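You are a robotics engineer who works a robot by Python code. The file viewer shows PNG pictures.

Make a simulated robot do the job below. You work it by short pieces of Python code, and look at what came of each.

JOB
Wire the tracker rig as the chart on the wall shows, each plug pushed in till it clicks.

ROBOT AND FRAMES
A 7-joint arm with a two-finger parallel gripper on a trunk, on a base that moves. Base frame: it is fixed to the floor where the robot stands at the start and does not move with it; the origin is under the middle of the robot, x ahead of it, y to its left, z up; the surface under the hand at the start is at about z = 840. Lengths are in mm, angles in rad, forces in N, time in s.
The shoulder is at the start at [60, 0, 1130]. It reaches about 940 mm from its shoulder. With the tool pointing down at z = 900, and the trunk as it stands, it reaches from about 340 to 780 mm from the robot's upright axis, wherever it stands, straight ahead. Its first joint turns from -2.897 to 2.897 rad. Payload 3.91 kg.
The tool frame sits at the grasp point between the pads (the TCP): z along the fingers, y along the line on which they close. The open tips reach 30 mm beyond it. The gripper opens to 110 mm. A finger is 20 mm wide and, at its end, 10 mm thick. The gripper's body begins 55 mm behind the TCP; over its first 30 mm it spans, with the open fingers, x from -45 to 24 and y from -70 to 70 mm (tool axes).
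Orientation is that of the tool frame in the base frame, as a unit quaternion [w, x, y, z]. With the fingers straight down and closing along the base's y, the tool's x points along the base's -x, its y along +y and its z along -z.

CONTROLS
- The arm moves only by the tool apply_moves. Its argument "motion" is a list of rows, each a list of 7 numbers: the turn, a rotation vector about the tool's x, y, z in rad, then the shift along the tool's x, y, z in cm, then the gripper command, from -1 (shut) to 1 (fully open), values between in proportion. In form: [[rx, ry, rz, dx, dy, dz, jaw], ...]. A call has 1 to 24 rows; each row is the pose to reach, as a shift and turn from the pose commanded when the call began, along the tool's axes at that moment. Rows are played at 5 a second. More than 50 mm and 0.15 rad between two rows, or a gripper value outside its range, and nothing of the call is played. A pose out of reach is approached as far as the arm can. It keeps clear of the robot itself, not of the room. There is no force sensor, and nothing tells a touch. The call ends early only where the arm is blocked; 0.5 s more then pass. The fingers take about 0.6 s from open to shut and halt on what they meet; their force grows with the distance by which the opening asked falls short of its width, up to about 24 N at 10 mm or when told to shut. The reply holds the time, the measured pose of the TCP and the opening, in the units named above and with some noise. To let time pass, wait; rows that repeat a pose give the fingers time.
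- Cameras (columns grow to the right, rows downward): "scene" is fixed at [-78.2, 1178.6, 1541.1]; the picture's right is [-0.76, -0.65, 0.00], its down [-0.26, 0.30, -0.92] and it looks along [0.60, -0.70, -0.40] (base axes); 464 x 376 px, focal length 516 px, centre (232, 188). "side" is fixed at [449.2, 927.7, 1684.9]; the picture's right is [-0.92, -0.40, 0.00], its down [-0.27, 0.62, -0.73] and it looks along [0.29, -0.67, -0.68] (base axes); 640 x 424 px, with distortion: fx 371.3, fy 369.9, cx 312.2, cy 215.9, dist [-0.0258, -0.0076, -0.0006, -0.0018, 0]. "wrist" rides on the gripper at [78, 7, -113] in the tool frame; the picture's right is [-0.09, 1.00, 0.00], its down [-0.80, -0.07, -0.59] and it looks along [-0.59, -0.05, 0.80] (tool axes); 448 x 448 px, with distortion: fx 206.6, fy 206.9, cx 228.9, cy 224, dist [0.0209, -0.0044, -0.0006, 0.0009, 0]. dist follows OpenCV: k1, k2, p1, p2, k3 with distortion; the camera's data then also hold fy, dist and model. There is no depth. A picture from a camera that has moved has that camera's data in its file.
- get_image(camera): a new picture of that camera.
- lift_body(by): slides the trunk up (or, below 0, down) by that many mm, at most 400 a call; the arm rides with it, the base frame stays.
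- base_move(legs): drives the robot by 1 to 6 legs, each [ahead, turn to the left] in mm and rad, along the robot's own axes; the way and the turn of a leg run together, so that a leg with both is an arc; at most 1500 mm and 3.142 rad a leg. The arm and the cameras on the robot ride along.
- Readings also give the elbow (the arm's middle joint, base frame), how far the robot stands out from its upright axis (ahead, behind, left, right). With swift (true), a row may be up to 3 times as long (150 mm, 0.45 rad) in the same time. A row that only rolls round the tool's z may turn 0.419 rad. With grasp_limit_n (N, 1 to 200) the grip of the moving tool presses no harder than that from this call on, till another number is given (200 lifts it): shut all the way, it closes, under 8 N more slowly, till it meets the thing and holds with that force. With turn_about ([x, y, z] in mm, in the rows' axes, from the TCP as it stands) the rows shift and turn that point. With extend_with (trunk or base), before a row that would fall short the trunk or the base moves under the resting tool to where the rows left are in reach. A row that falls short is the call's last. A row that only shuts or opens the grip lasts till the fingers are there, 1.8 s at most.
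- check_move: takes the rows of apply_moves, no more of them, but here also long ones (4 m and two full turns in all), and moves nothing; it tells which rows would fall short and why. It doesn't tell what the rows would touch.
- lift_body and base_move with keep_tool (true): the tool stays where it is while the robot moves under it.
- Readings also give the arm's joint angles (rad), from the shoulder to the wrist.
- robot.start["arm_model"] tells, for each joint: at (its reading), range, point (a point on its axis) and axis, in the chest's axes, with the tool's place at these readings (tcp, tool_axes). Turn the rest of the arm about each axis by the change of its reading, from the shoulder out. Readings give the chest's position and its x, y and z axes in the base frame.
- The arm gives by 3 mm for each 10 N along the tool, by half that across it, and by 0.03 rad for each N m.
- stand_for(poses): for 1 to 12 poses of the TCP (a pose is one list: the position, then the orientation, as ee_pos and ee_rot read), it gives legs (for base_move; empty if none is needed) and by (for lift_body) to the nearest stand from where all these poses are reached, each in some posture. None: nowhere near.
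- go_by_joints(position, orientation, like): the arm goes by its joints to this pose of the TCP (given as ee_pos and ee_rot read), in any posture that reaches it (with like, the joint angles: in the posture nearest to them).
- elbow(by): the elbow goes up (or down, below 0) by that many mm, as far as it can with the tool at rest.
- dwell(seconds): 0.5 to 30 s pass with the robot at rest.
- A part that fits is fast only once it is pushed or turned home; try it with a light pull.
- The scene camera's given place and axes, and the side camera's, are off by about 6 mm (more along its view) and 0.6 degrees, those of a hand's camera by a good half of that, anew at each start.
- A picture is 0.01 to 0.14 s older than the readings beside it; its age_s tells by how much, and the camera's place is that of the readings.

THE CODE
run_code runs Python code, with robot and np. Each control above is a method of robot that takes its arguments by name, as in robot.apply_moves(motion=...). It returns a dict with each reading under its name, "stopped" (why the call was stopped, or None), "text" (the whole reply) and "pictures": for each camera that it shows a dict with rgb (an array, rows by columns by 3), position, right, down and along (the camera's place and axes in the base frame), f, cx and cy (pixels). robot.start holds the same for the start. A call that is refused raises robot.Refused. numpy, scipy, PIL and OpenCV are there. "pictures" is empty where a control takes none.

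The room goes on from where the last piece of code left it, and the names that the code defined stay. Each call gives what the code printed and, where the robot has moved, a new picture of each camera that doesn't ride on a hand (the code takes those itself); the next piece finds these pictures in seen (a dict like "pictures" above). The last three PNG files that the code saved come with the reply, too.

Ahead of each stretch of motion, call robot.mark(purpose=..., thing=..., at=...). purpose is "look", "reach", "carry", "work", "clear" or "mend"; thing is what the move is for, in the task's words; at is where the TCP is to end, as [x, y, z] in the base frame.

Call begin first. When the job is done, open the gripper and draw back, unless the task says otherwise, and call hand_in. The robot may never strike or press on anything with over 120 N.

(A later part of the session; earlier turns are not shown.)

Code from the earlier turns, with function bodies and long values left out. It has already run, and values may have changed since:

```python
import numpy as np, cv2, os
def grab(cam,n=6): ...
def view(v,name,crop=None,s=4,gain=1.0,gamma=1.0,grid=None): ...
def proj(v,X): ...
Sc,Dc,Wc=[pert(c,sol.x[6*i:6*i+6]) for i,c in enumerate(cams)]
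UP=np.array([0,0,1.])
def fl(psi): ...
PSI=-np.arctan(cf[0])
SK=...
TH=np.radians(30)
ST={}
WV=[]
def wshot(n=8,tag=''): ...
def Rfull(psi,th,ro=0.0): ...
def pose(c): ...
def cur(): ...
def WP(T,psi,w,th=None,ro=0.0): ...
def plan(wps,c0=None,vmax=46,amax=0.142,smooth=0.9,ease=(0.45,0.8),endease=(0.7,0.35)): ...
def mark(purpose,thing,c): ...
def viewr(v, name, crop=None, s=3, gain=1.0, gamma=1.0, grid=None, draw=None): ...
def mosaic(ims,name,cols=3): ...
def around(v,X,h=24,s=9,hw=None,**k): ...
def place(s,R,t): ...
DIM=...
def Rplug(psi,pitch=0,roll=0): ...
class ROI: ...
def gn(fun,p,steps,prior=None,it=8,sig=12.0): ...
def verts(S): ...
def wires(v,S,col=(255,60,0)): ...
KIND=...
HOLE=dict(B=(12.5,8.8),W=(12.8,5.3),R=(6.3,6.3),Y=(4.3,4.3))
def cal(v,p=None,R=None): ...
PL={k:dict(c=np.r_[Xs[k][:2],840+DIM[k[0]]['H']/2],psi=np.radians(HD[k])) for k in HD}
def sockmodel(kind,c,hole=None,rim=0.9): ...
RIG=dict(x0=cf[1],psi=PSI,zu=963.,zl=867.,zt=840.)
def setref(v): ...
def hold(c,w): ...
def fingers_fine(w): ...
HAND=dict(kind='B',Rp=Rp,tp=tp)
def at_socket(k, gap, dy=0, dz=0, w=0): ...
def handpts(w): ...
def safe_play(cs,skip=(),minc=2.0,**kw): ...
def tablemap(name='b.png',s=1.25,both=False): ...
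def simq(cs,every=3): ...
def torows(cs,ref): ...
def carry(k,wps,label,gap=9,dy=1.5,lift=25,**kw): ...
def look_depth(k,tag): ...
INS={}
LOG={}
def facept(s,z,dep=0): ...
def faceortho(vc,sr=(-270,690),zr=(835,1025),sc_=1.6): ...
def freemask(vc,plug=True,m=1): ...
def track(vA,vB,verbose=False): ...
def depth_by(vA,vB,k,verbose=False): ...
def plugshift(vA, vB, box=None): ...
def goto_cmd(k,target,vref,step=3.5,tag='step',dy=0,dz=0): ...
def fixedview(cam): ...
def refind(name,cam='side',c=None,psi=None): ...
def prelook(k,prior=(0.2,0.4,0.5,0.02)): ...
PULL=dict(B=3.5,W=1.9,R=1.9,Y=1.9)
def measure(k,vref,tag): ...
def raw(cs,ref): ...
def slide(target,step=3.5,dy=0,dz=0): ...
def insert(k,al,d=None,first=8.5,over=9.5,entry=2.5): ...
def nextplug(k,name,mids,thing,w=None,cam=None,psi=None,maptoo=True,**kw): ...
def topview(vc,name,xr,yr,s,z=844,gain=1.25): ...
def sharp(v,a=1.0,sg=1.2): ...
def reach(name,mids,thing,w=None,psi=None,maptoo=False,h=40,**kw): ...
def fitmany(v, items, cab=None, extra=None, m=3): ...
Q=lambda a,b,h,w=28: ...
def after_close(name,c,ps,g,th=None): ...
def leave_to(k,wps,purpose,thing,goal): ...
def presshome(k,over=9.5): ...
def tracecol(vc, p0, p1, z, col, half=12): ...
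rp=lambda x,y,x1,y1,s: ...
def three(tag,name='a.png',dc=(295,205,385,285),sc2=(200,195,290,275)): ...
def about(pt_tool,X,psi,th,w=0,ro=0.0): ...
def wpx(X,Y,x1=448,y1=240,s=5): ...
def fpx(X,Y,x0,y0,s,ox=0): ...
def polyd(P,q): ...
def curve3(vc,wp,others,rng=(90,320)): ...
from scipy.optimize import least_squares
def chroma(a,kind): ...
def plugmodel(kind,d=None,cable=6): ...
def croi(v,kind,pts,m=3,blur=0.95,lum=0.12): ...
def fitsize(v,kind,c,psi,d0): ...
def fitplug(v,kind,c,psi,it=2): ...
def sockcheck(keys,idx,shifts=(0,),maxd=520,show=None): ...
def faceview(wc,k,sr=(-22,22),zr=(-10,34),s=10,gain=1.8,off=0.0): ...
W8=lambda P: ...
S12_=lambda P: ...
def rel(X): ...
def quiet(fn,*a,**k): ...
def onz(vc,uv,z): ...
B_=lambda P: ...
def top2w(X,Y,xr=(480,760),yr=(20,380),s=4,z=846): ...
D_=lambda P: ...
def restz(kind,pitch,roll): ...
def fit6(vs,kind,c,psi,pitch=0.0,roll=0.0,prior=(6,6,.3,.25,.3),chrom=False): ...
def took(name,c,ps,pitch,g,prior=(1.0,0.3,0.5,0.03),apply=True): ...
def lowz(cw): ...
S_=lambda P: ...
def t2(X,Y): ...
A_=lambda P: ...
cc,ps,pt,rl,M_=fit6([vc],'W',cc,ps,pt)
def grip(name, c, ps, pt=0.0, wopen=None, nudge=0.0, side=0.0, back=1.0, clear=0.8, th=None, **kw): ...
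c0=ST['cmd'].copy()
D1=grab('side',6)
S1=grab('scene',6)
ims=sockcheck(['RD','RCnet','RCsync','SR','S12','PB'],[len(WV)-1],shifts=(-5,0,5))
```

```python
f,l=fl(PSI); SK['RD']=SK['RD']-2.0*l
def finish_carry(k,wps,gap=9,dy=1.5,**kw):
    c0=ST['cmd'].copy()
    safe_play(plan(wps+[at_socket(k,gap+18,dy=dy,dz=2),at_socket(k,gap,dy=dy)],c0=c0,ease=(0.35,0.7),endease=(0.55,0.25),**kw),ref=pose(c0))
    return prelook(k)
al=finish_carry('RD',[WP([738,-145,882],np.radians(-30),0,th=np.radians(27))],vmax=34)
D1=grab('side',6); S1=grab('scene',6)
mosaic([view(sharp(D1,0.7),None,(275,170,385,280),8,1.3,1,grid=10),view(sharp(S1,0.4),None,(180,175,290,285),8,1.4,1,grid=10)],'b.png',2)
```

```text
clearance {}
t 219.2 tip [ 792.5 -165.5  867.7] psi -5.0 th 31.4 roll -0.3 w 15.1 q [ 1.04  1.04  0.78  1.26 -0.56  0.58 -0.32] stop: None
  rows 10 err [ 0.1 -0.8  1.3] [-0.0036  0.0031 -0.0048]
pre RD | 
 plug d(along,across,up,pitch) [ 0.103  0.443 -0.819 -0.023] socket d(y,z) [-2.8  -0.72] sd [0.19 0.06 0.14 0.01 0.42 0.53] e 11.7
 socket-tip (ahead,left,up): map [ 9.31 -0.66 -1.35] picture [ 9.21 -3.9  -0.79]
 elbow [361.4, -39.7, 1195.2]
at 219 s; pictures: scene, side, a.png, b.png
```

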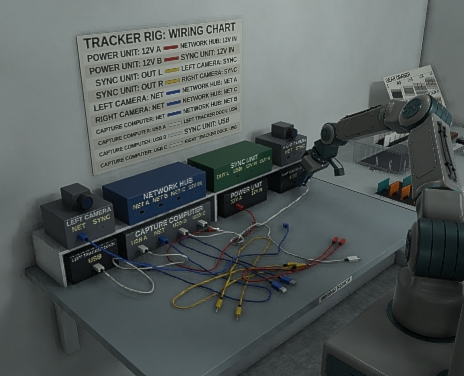

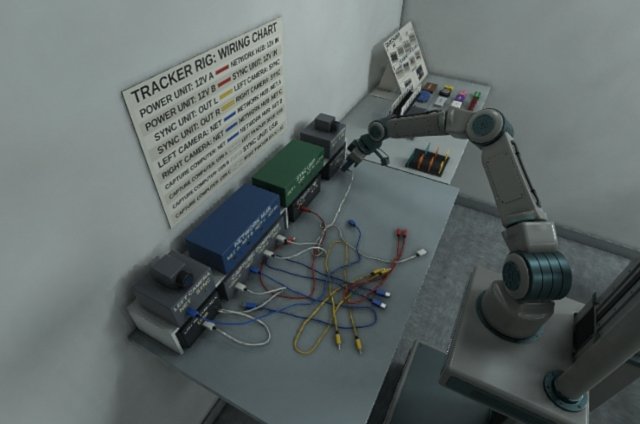

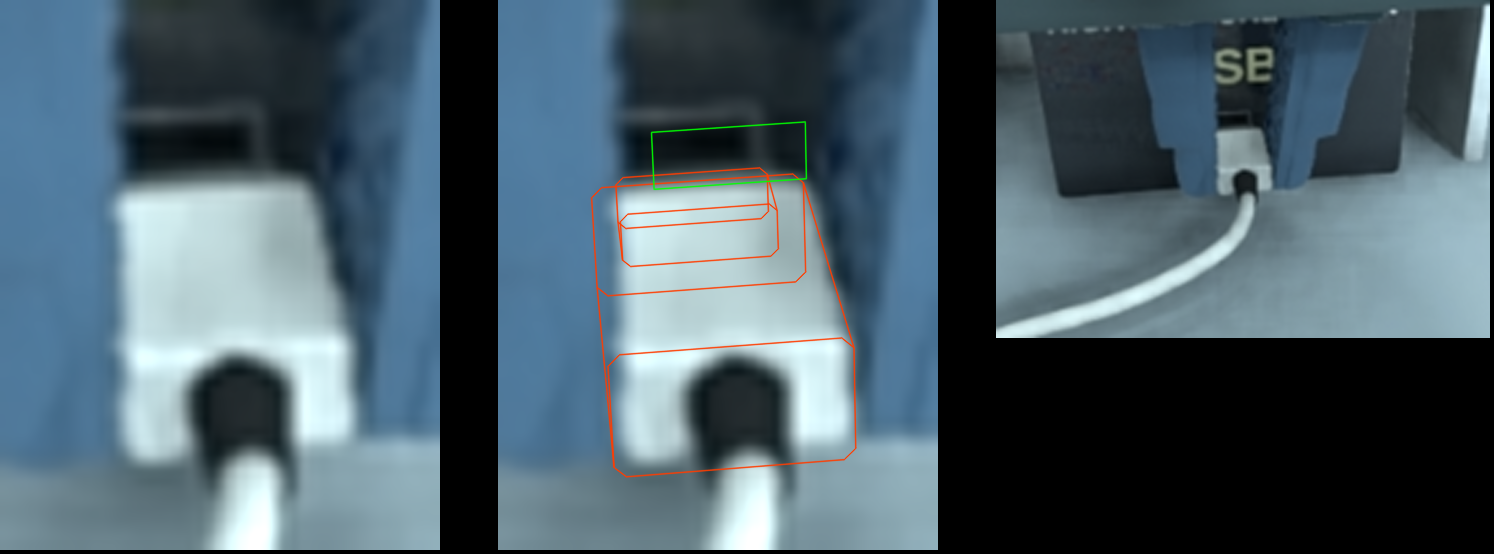

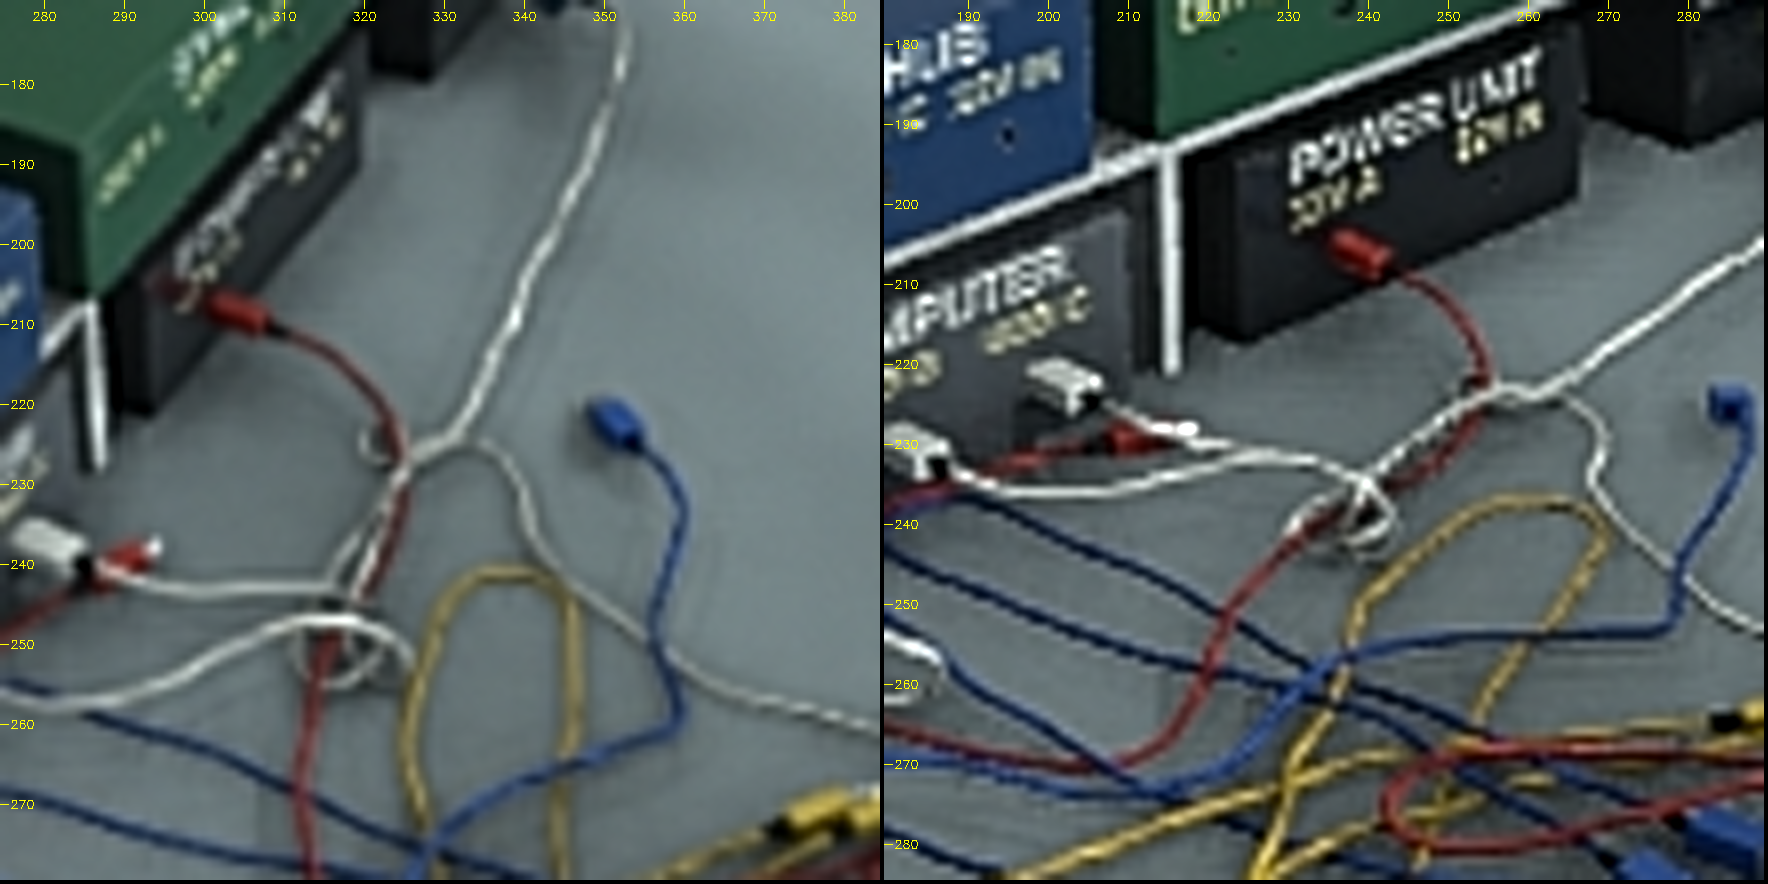

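```python
def align(v,k,fitplug_=True,prior=(0.2,0.25,0.25,0.012)):
    kind=KIND[k]; vc=cal(v); P_,R_=vc['P'],vc['Rt']; f,l=fl(PSI); M=plugmodel(kind,cable=5); Rp,tp=HAND['Rp'],HAND['tp']; d=DIM[kind]
    W_=lambda S:[place(s,R_,P_) for s in S]
    def pp(p): return Rp@Rplug(0,p[3]),tp+Rp@p[:3]
    fing=W_(fingers_fine(v['w']))
    # has the plug moved in the hand since the grip?
    hw=int(min(d['W'],14)/2/0.8); sh=plugshift(HAND['v'],v,(223-hw,183,224+hw,200))
    pl=W_([place(s,Rp,tp) for s in M]); big=sockmodel(kind,SK[k],np.array(HOLE[kind])+4)
    ro=ROI(vc,verts(big),m=1,ss=5,blur=0.8); base=ro.cast(fing+pl); best=None
    C=np.bincount(ro.pix,weights=(base[0]>0),minlength=ro.h*ro.w).reshape(ro.h,ro.w)/ro.ss**2
    ro.mask&=(cv2.GaussianBlur(C,(0,0),0.9).ravel()<0.12); base0=ro.cast([])
    fun=lambda p:ro.resid(sockmodel(kind,SK[k]+l*p[0]+UP*p[1]),ao=False)
    G=[(np.mean(fun([a,b])**2),a,b) for a in np.arange(-3,3.1,0.75) for b in np.arange(-2.25,2.3,0.75)]; _,a,b=min(G)
    p,e,sd=gn(fun,[a,b],[0.25,0.25],[1.5,1.5],sig=12)
    tip=P_+R_@(tp+Rp@np.array([d['L']/2+d['tl'],0,0])); so=SK[k]+l*p[0]+UP*p[1]; B=np.array([f,l,UP])
    print(' plug px since grip',sh,'| socket d(y,z)',np.round(p,2),'e %.1f'%e,'px',int(ro.mask.sum()))
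    print(' socket-tip (ahead,left,up): map',np.round(B@(SK[k]-tip),2),'picture',np.round(B@(so-tip),2))
    pts=np.vstack([verts(pl[:3]),verts(big)]); u=np.round(proj(vc,pts).mean(0)); crop=(u[0]-20,u[1]-24,u[0]+20,u[1]+26)
    sm=sockmodel(kind,so)[0]; hole=proj(vc,np.vstack([sm['A'],sm['A'][:1]]))
    ims=[viewr(v,None,crop,11,1.7,0.8),viewr(v,None,crop,11,1.7,0.8,draw=wires(vc,pl)+[(hole,(0,255,0))])]
    return dict(p=p,map=B@(SK[k]-tip),pic=B@(so-tip),ims=ims)
al=prelook('RD')
```

```text
pre RD | 
 plug px since grip (array([ 0.77, -1.8 ]), 0.97) | socket d(y,z) [1.66 0.21] e 2.8 px 116
 socket-tip (ahead,left,up): map [ 9.31 -0.66 -1.35] picture [ 9.31  1.   -1.14]
 elbow [361.4, -39.7, 1195.2]
at 219 s; pictures: a.png
```

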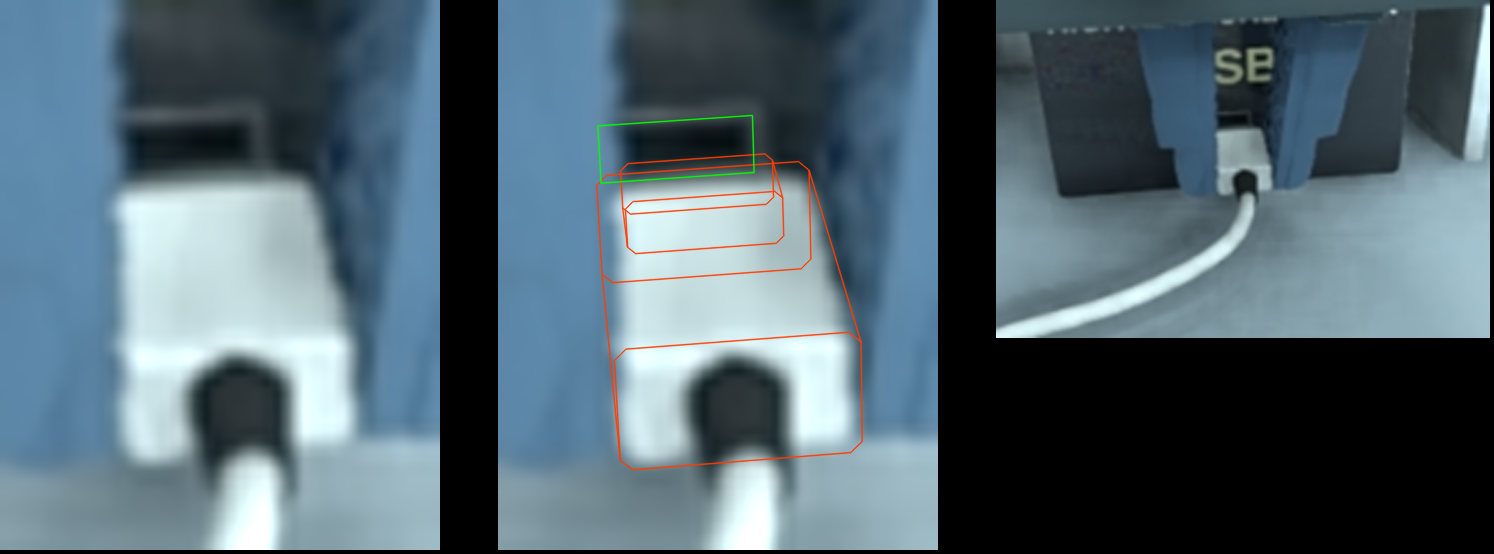

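```python
SK['RD']=SK['RD']+1.3*l; al['map']=al['map']+[0,1.3,0]
ok=insert('RD',al,d=(9.3,0.75,-0.45)); print(ok)
```

```text
correction [ 9.3   0.75 -0.45]
 in cmd 8.5 depth 4.13 (of 6.8) lag 4.4 left 0.56 up 1.39 | read [-5.   1.4 -0.3] [ -3. -12.   5.] plug px [-0.21 -0.22] 0.36 w 15.1 
 home cmd 15.8 depth 5.36 (of 6.8) lag 10.4 left 0.34 up 1.37 | read [-11.7   0.5  -0.2] [  2. -22.   5.] plug px [-0.24 -0.25] 0.38 w 15.1 
 pull cmd 3.5 depth 5.36 (of 6.8) lag -1.9 left 0.41 up 1.28 | read [ 2.  -0.  -0.7] [-4.  1. -0.] plug px [-0.31 -0.28] 0.4 w 15.1 
 OK
True
at 223 s; pictures: scene, side, a.png
```

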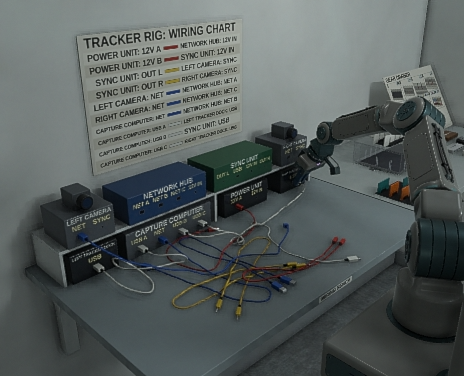

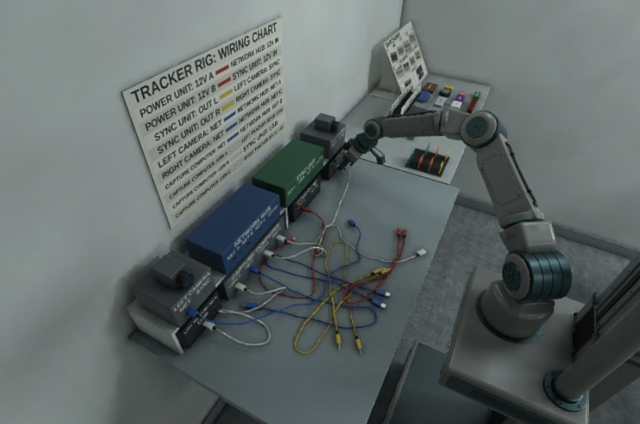

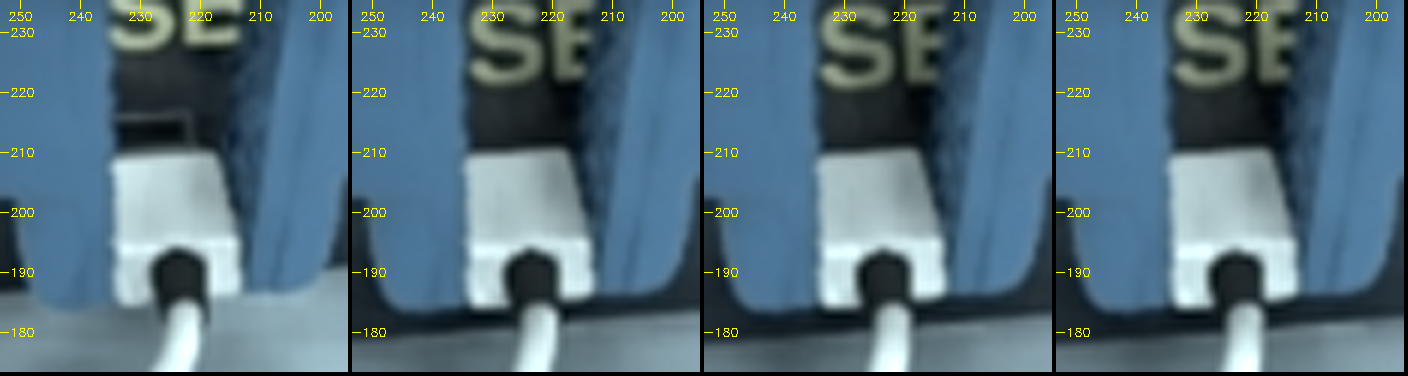

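```python
PL['B3a']=dict(c=np.r_[668,88,846.4],psi=np.radians(-48)); refind('B3a','side')
PL['B3a']['psi']=np.radians(-48)
v=nextplug('RD','B3a',[(720,-90,925,-20,24),(660,60,910,-42,28)],'blue cable plug for NETWORK HUB NET A',w=26,maptoo=True)
vc=cal(v); viewr(sharp(v,.7),'c.png',(160,110,290,230),s=8,gain=1.3,gamma=0.9,grid=10)
```

```text
B3a by side [663.2  96.7 846.4] psi -27.0 e 7.3 moved [-4.8  8.7  0. ]
 clearance {'rig': (14.1, 0)} then {}
t 223.2 tip [ 807.5 -164.6  868.1] psi -4.6 th 31.2 roll 0.2 w 29.9 q [ 1.    1.07  0.77  1.19 -0.55  0.62 -0.33] stop: None
  rows 2 err [0.5 1.3 0.9] [0.003  0.0008 0.0037]
t 225.7 tip [655.5 103.6 889.5] psi -47.9 th 30.2 roll -0.0 w 25.9 q [-0.08  0.39 -0.19  2.2  -1.07  0.28  1.68] stop: None
  rows 10 err [-1.  -0.5  2.7] [ 0.0012  0.0037 -0.0004]
B3a [663.   96.  846.4] psi -43.8 e 16.9 moved [-0.2 -0.6  0. ] socket obs 1
at 226 s; pictures: scene, side, a.png, b.png, c.png
```

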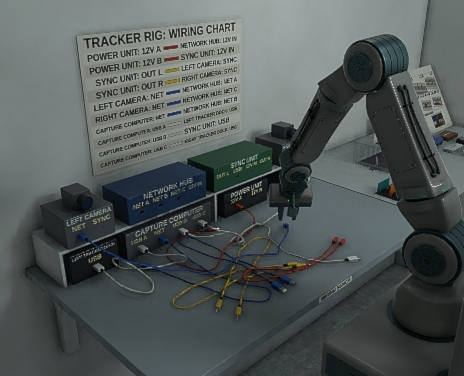

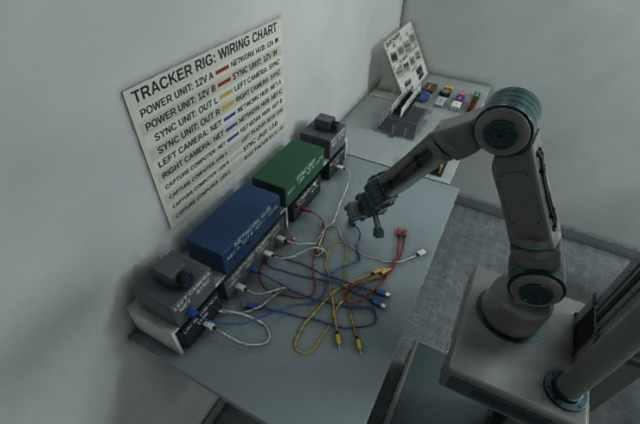

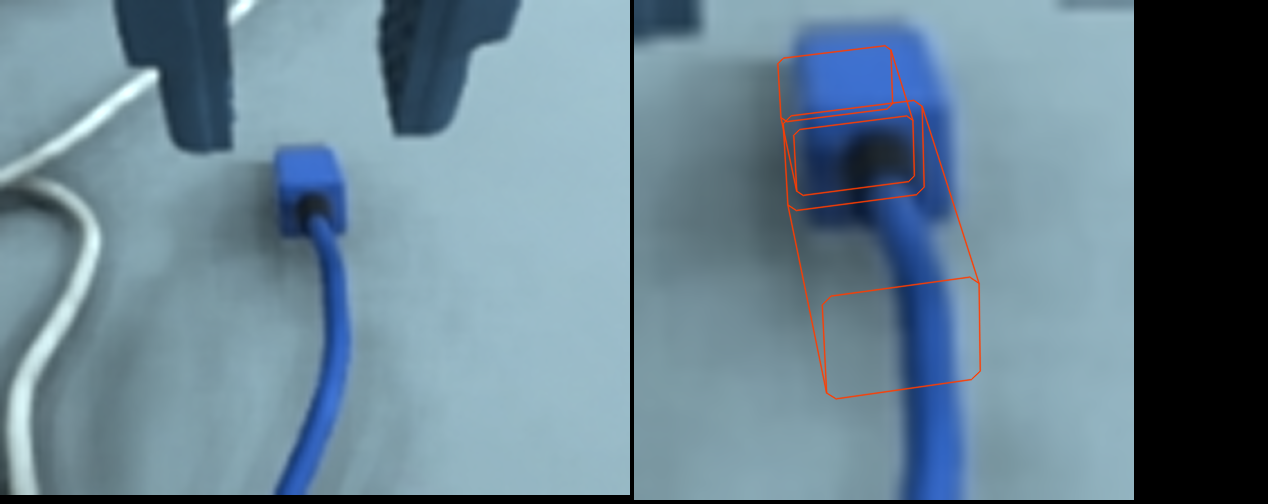

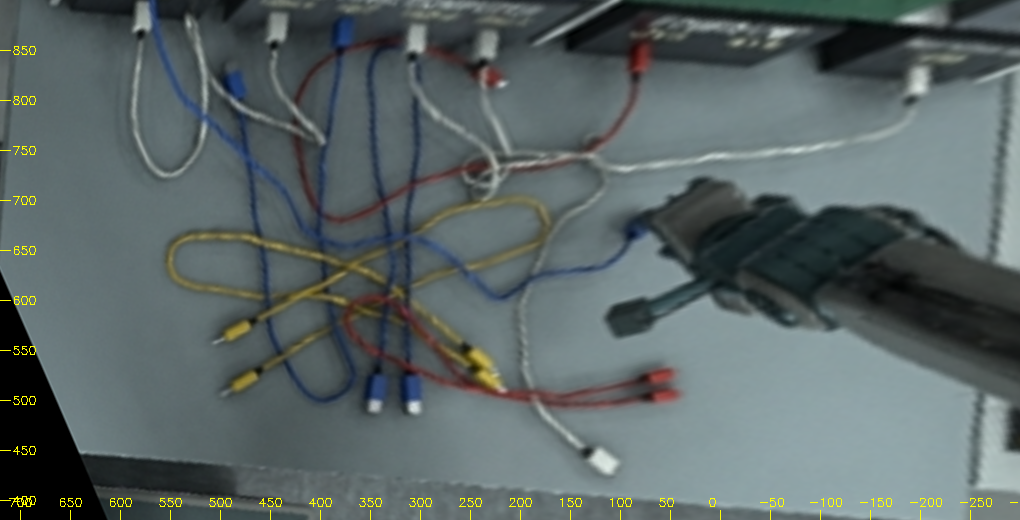

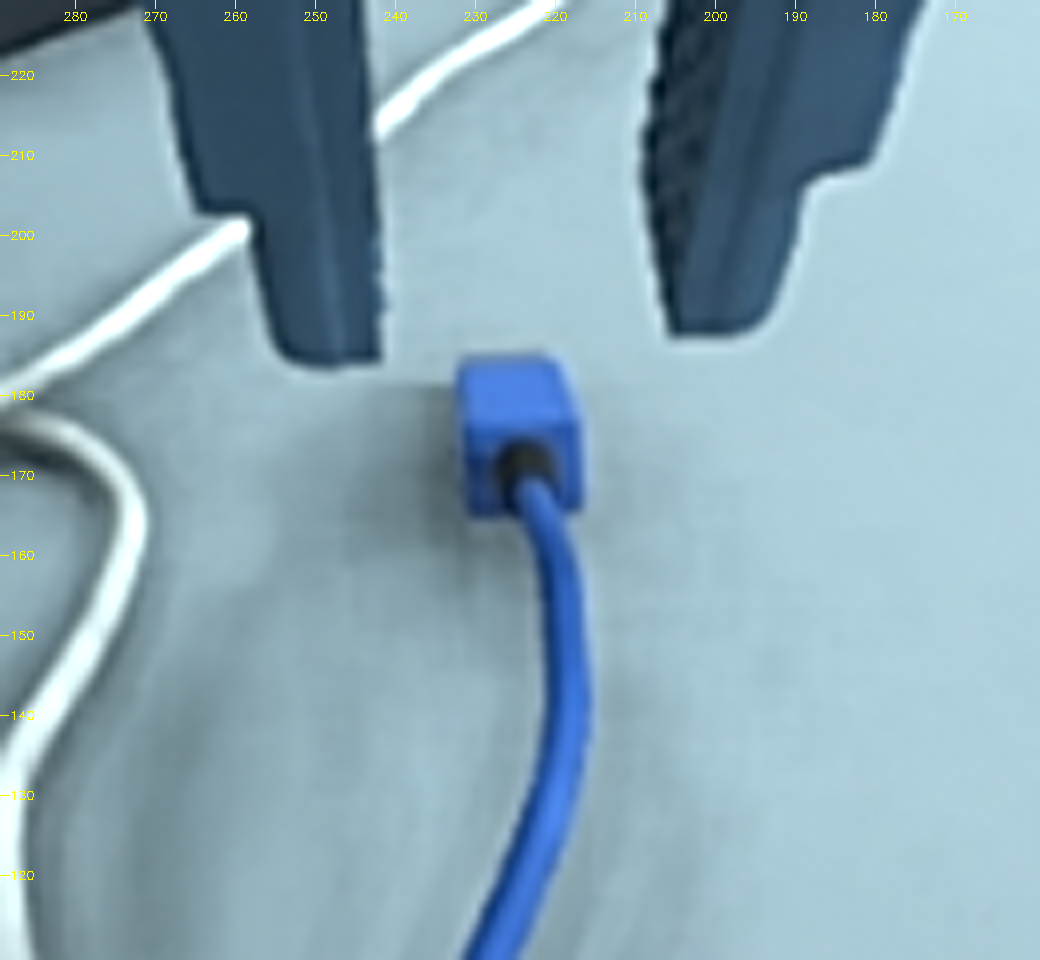

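```python
ims=[]
for p0 in (-0.25,-0.35):
    cc,ps,pt,rl,M_=fit6([vc],'B',np.r_[664,94,0],np.radians(-46),p0); ims.append(around(vc,cc,22,12,gain=1.3,draw=wires(vc,M_)))
old=[w for w in WV if w['tag']=='heap4'][-1]; wo=cal(old)
c2,ps2,pt2,rl2,M2=fit6([wo],'B',cc,ps,pt); ims.append(around(wo,c2,22,12,gain=1.3,draw=wires(wo,M2)))
mosaic(ims,'a.png',3)
```

```text
[661.1  98.7 851. ] psi/pitch/roll [-44.5 -13.7  -5.8] e 14.8 [0.21 0.23 0.01 0.01 0.02]
[671.2  88.1 851.5] psi/pitch/roll [-44.6 -15.    5.6] e 9.4 [0.21 0.23 0.01 0.01 0.02]
[665.1  97.1 856.3] psi/pitch/roll [-58.9 -27.6  -6.8] e 10.9 [0.31 0.39 0.01 0.01 0.04]
at 226 s; pictures: a.png
```

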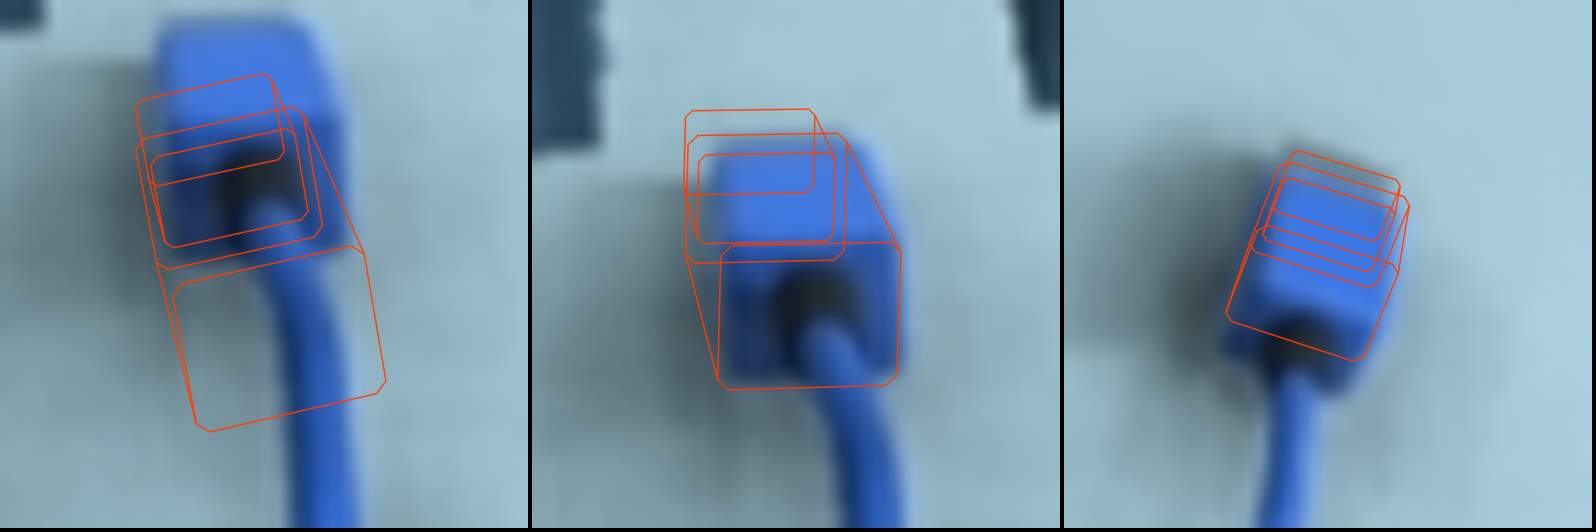

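```python
d=DIM['B']; L=d['L']/2; W_,H_=d['W']/2-.3,d['H']/2-.3
Mx=np.array([[-L,W_,H_],[-L,-W_,H_],[-L,W_,-H_],[-L,-W_,-H_],[L,W_,H_],[L,-W_,H_]]); ob=np.array([[231.3,176.3],[217.2,176.8],[230.6,164.8],[216.8,165.7],[231.9,184.3],[220,184.7]])
def res(p):
    R=Rplug(*p[2:5]); return (proj(vc,Mx@R.T+np.r_[p[:2],RIG['zt']+restz('B',p[3],p[4])])-ob).ravel()
s=least_squares(res,[668,90,np.radians(-46),-0.3,0]); print(np.round(s.x[:2],1),np.round(np.degrees(s.x[2:]),1),np.round(s.fun,1))
vD=dict(Dc); vD['f32']=D1['f32']; vD['rgb']=D1['rgb']
ims=[]
for vs in ([vc],[vc,wo]):
    cc,ps,pt,rl,M_=fit6(vs,'B',np.r_[s.x[:2],0],*s.x[2:5],chrom=True); ims.append(around(vc,cc,22,11,gain=1.3,draw=wires(vc,M_)))
ims.append(around(wo,cc,22,11,gain=1.3,draw=wires(wo,M_)))
mosaic(ims,'a.png',3)
```

```text
[669.5  88.1] [-48.9 -18.    1. ] [ 0.2 -0.  -0.3  0.3  0.4 -0.1 -0.3 -0.2  0.5  0.  -0.4  0.3]
[668.8  88.7 852.1] psi/pitch/roll [-46.6 -17.6   1.1] e 7.0 [0.52 0.52 0.02 0.01 0.04]
[669.2  88.5 852.4] psi/pitch/roll [-48.1 -17.9   2.8] e 10.4 [0.26 0.34 0.01 0.01 0.03]
at 226 s; pictures: a.png
```

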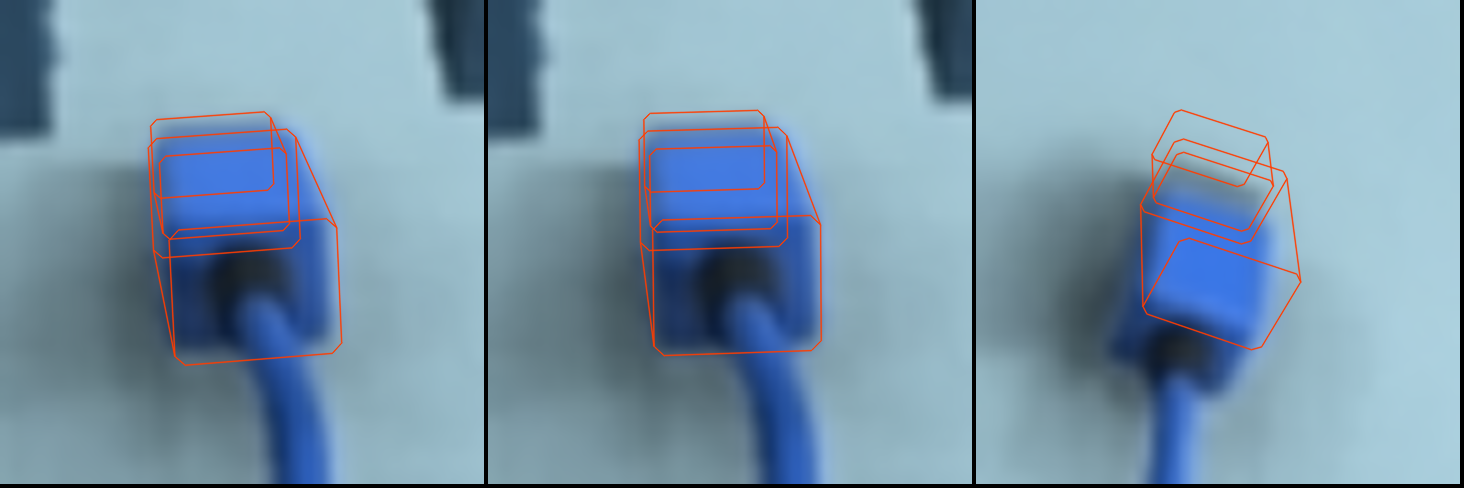

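```python
c=np.r_[669.2,88.4,852.2]; ps=np.radians(-48); pt=np.radians(-18); th=np.radians(12); fp,lp=fl(ps); setref(WV[-1])
R_=Rfull(ps,th); g=WP(c+2.5*R_[:,2]-1.0*Rplug(ps,pt)[:,0],ps,24,th=th)
cs=plan([WP(g[:3]-14*R_[:,2],ps,24,th=th),g],vmax=30,smooth=0.4,endease=(0.5,0.2))
safe_play(cs+[g,hold(g,0)])
v=took('B3a',c,ps,pt,g,prior=(1.2,0.3,0.8,0.05))
```

```text
clearance {'table_f': (7.2, 6)}
t 227.6 tip [667.   87.8 849.7] psi -48.3 th 11.9 roll 0.1 w 13.2 q [ 0.42  0.55  0.26  1.96 -0.51  0.52  0.99] stop: None
  rows 7 err [-1.9 -0.9 -0.3] [-0.0057 -0.0012  0.0011]
 tp [-0.66  0.   27.78] tilt to plug 29.9
 in hand d(along,across,up,pitch) [ 1.082  0.204  0.175 -0.027] sd [0.745 0.115 0.435 0.01 ] e 9.1
at 228 s; pictures: scene, side, a.png
```

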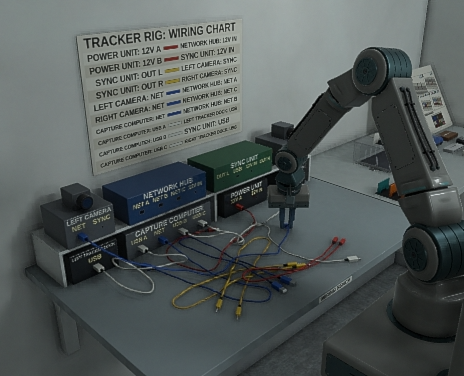

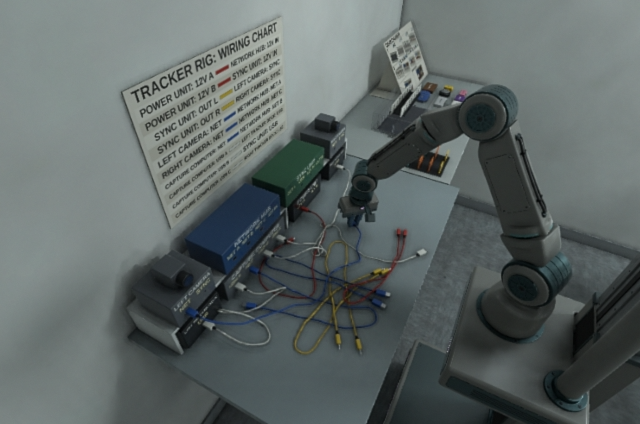

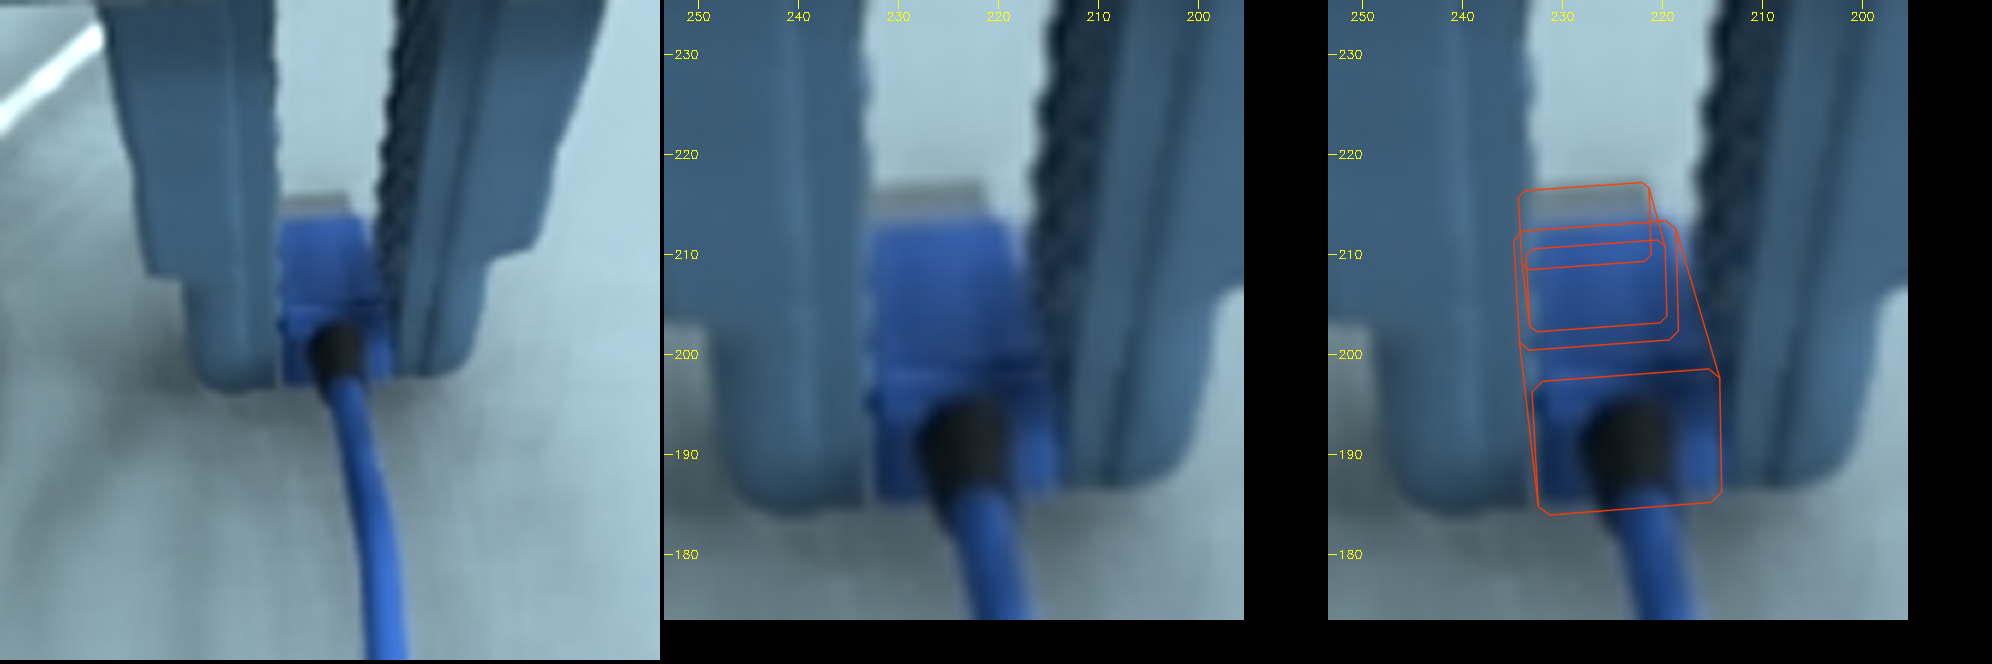

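```python
al=carry('HA',[WP([680,170,930],np.radians(-38),0,th=np.radians(20)),WP([735,340,965],np.radians(-15),0,th=np.radians(28))],'blue cable to NETWORK HUB NET A',lift=30)
tablemap(s=1.2)
```

```text
clearance {}
t 230.4 tip [839.2 446.9 960.2] psi -4.8 th 31.5 roll 0.2 w 13.2 q [-0.16  0.65  0.43  1.53 -0.84  0.65  1.04] stop: None
  rows 12 err [-0.2  1.3 -0.6] [-0.0014  0.0002  0.003 ]
pre HA | LCsync 1.3/0.2, HC 0.9/0.1, H12 1.2/0.1
 localized [ 0.27 -0.7   0.64] [ 0.4 -0.1  0.3] rms 0.1
 plug px since grip (array([-0.27, -0.16]), 0.62) | socket d(y,z) [-0.02  0.1 ] e 3.6 px 122
 socket-tip (ahead,left,up): map [ 9.35 -2.6  -0.29] picture [ 9.35 -2.62 -0.19]
 elbow [444.4, 292.0, 1312.2]
at 231 s; pictures: scene, side, a.png, b.png
```

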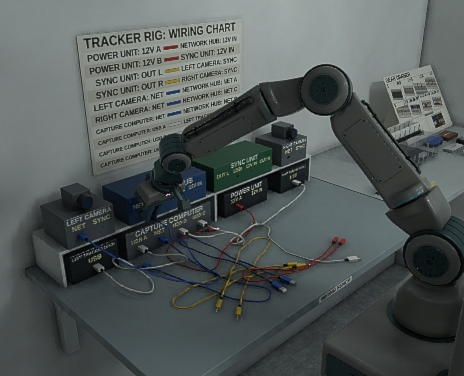

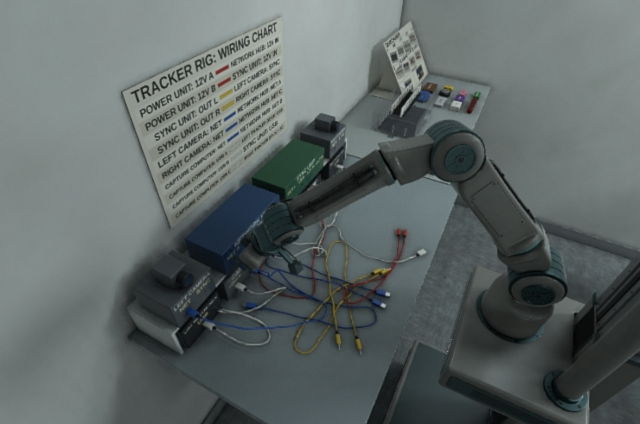

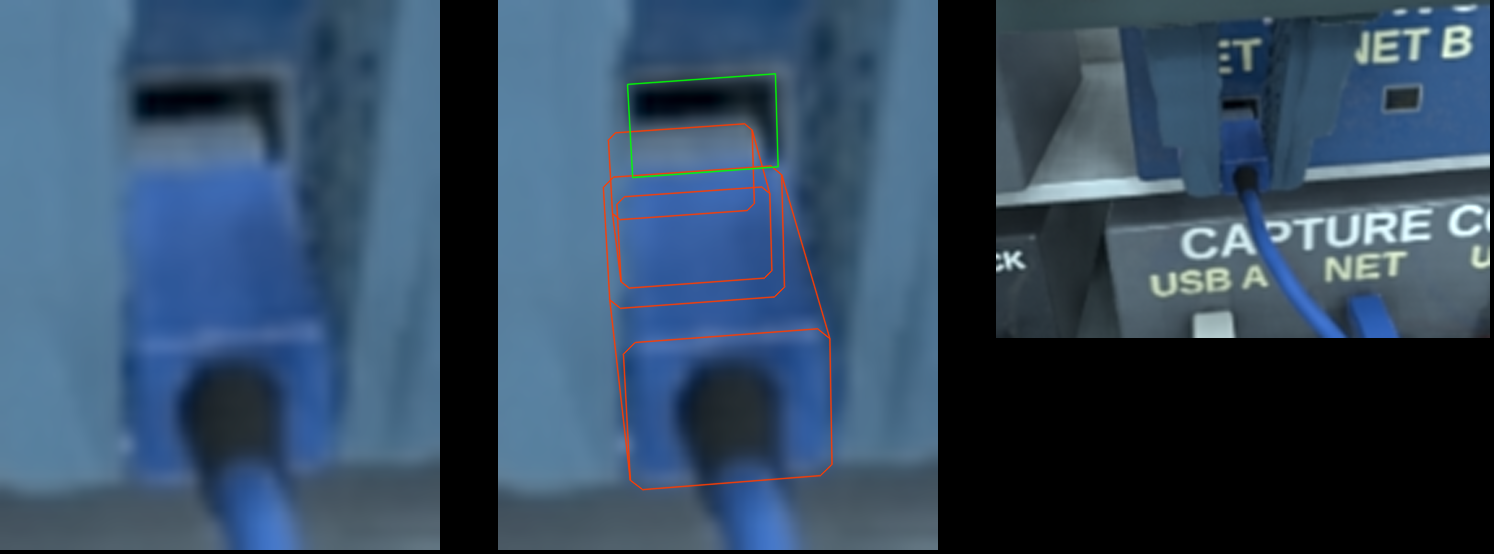

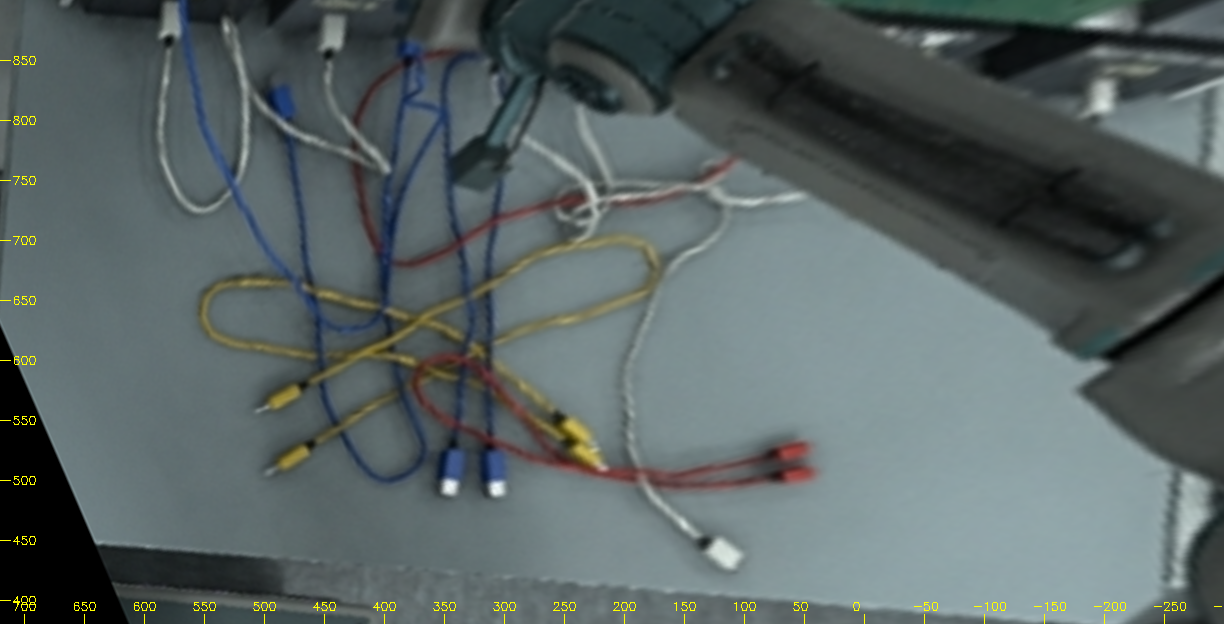

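```python
ok=insert('HA',al,d=(9.35,-2.6,-0.4))
print(ok)
```

```text
correction [ 9.35 -2.6  -0.4 ]
 in cmd 8.5 depth 4.78 (of 12.0) lag 3.7 left 0.27 up 0.07 | read [-4.1 -0.  -0. ] [-1. -6.  3.] plug px [-0.86 -2.56] 0.86 w 13.2 
NOT PRESSED ON
False
at 232 s; pictures: scene, side, a.png
```

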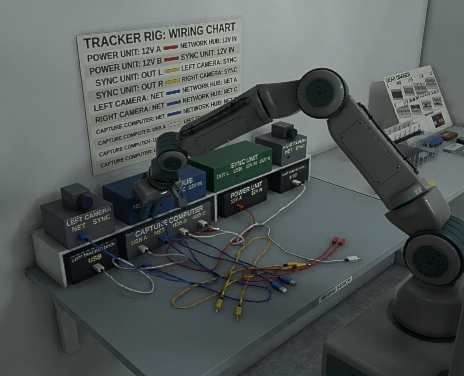

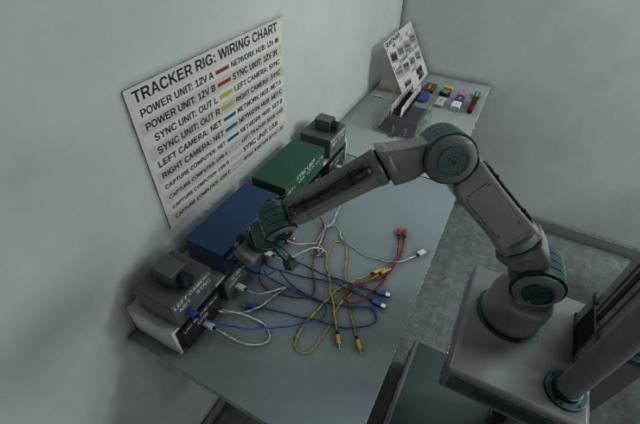

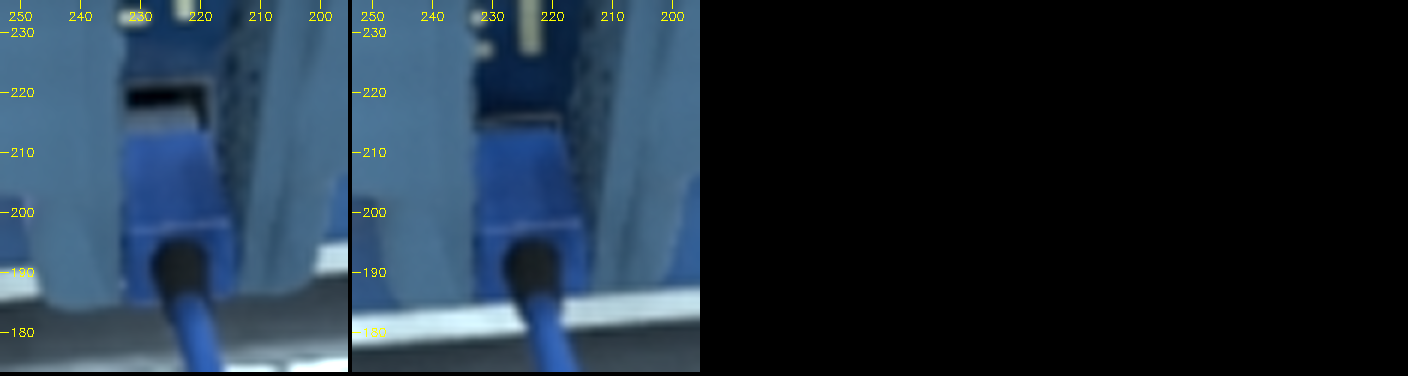

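```python
import inspect
print(PULL,HOLE,DIM)
v0=INS['v0']; v1=WV[-1]
mosaic([viewr(v0,None,(200,170,250,230),12,1.3,0.9,10),viewr(v1,None,(200,170,250,230),12,1.3,0.9,10)],'a.png',2)
```

```text
{'B': 3.5, 'W': 1.9, 'R': 1.9, 'Y': 1.9} {'B': (12.6, 8.7), 'W': (13.0, 5.3), 'R': (6.3, 6.3), 'Y': (4.3, 4.3)} {'B': {'L': 25.5, 'W': 13.6, 'H': 11.2, 'tl': 12, 'tw': 11.7, 'th': 7.8, 'bl': 10, 'bd': 7.5, 'c': 0.8}, 'W': {'L': 26.3, 'W': 16.4, 'H': 9.3, 'tl': 6.8, 'tw': 12.2, 'th': 4.5, 'bl': 9.8, 'bd': 8.0, 'c': 0.8}, 'Y': {'L': 24.4, 'W': 10.2, 'H': 10.2, 'tl': 14, 'tw': 3.6, 'th': 3.6, 'bl': 10.5, 'bd': 6.5}, 'R': {'L': 23.6, 'W': 10.5, 'H': 10.5, 'tl': 9.5, 'tw': 5.5, 'th': 5.5, 'bl': 9.2, 'bd': 7.0, 'c': 1.8}}
at 232 s; pictures: a.png
```

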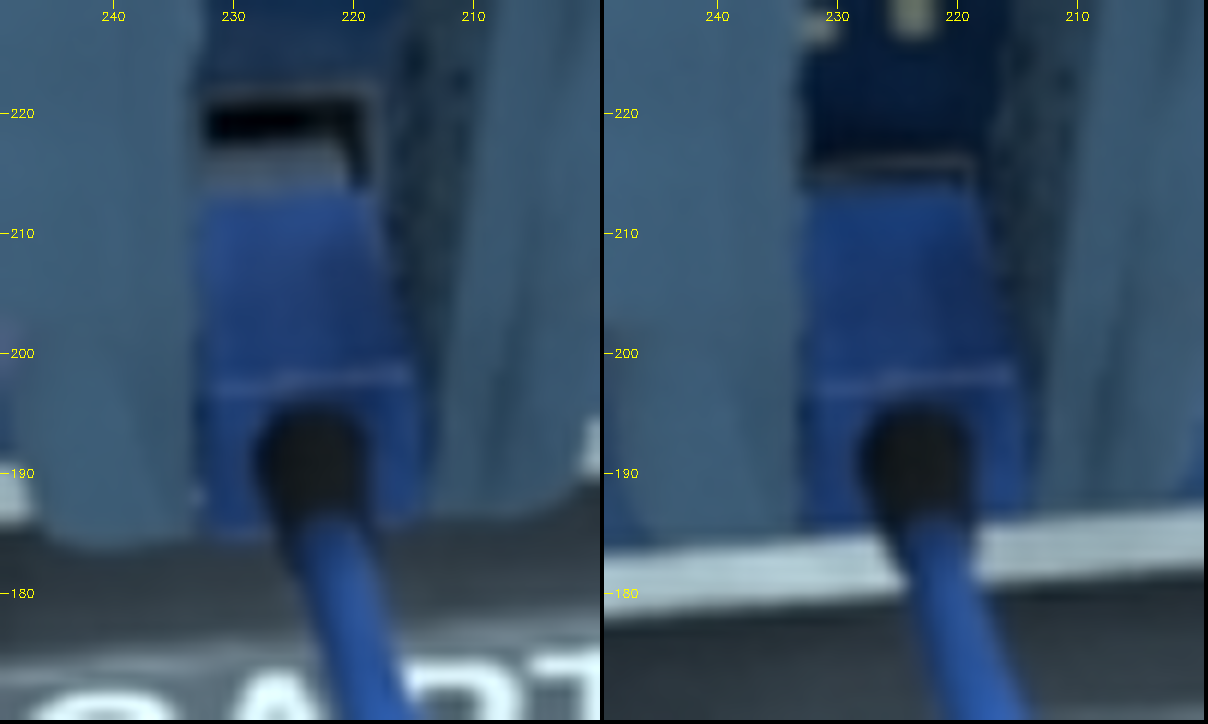

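```python
src=inspect.getsource(measure).replace("(223-hw,183,224+hw,196)","(223-hw+1,188,224+hw-1,200)")
exec(src)
print(plugshift(v0,v1,(216,188,231,200)))
ims=presshome('HA'); mosaic(ims,'a.png',4); print(LOG)
```

```text
(array([0.01, 0.01]), 0.07)
 home cmd 21.0 depth 10.81 (of 12.0) lag 10.2 left 0.32 up 0.02 | read [-10.5   0.6  -0.4] [  3. -18.  -3.] plug px [-0.06 -0.08] 0.08 w 13.2 
 pull cmd 7.3 depth 10.64 (of 12.0) lag -3.3 left 0.27 up 0.09 | read [2.8 0.7 1. ] [7. 7. 3.] plug px [-0.06 -0.1 ] 0.06 w 13.2 
 OK
{'LD': (array([ 6.27155003, -0.08343762,  0.29201837]), array([ 5.61510814, -0.17250734,  0.3868761 ])), 'CA': (array([ 6.8647318 , -0.30823206,  0.81931357]), array([ 6.81798002, -0.32454733,  0.87706142])), 'LCnet': (array([10.06256536,  0.32306007,  0.83257151]), array([9.89822726, 0.18746164, 0.90527127])), 'CB': (array([4.98087624, 0.30018978, 1.21032006]), array([4.86119894, 0.26681154, 1.26627754])), 'PA': (array([ 6.47075531, -0.28770071,  0.4738902 ]), array([ 6.59199779, -0.26199123,  0.58011355])), 'CC': (array([5.79060327, 0.30218956, 0.16307053]), array([5.75207587, 0.29138184, 0.20551405])), 'RD': (array([5.3555743 , 0.33566891, 1.37004153]), array([5.35878366, 0.40857437, 1.27759578])), 'HA': (array([10.80601745,  0.31920108,  0.01565771]), array([10.63986565,  0.27153243,  0.09171913]))}
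at 234 s; pictures: scene, side, a.png
```

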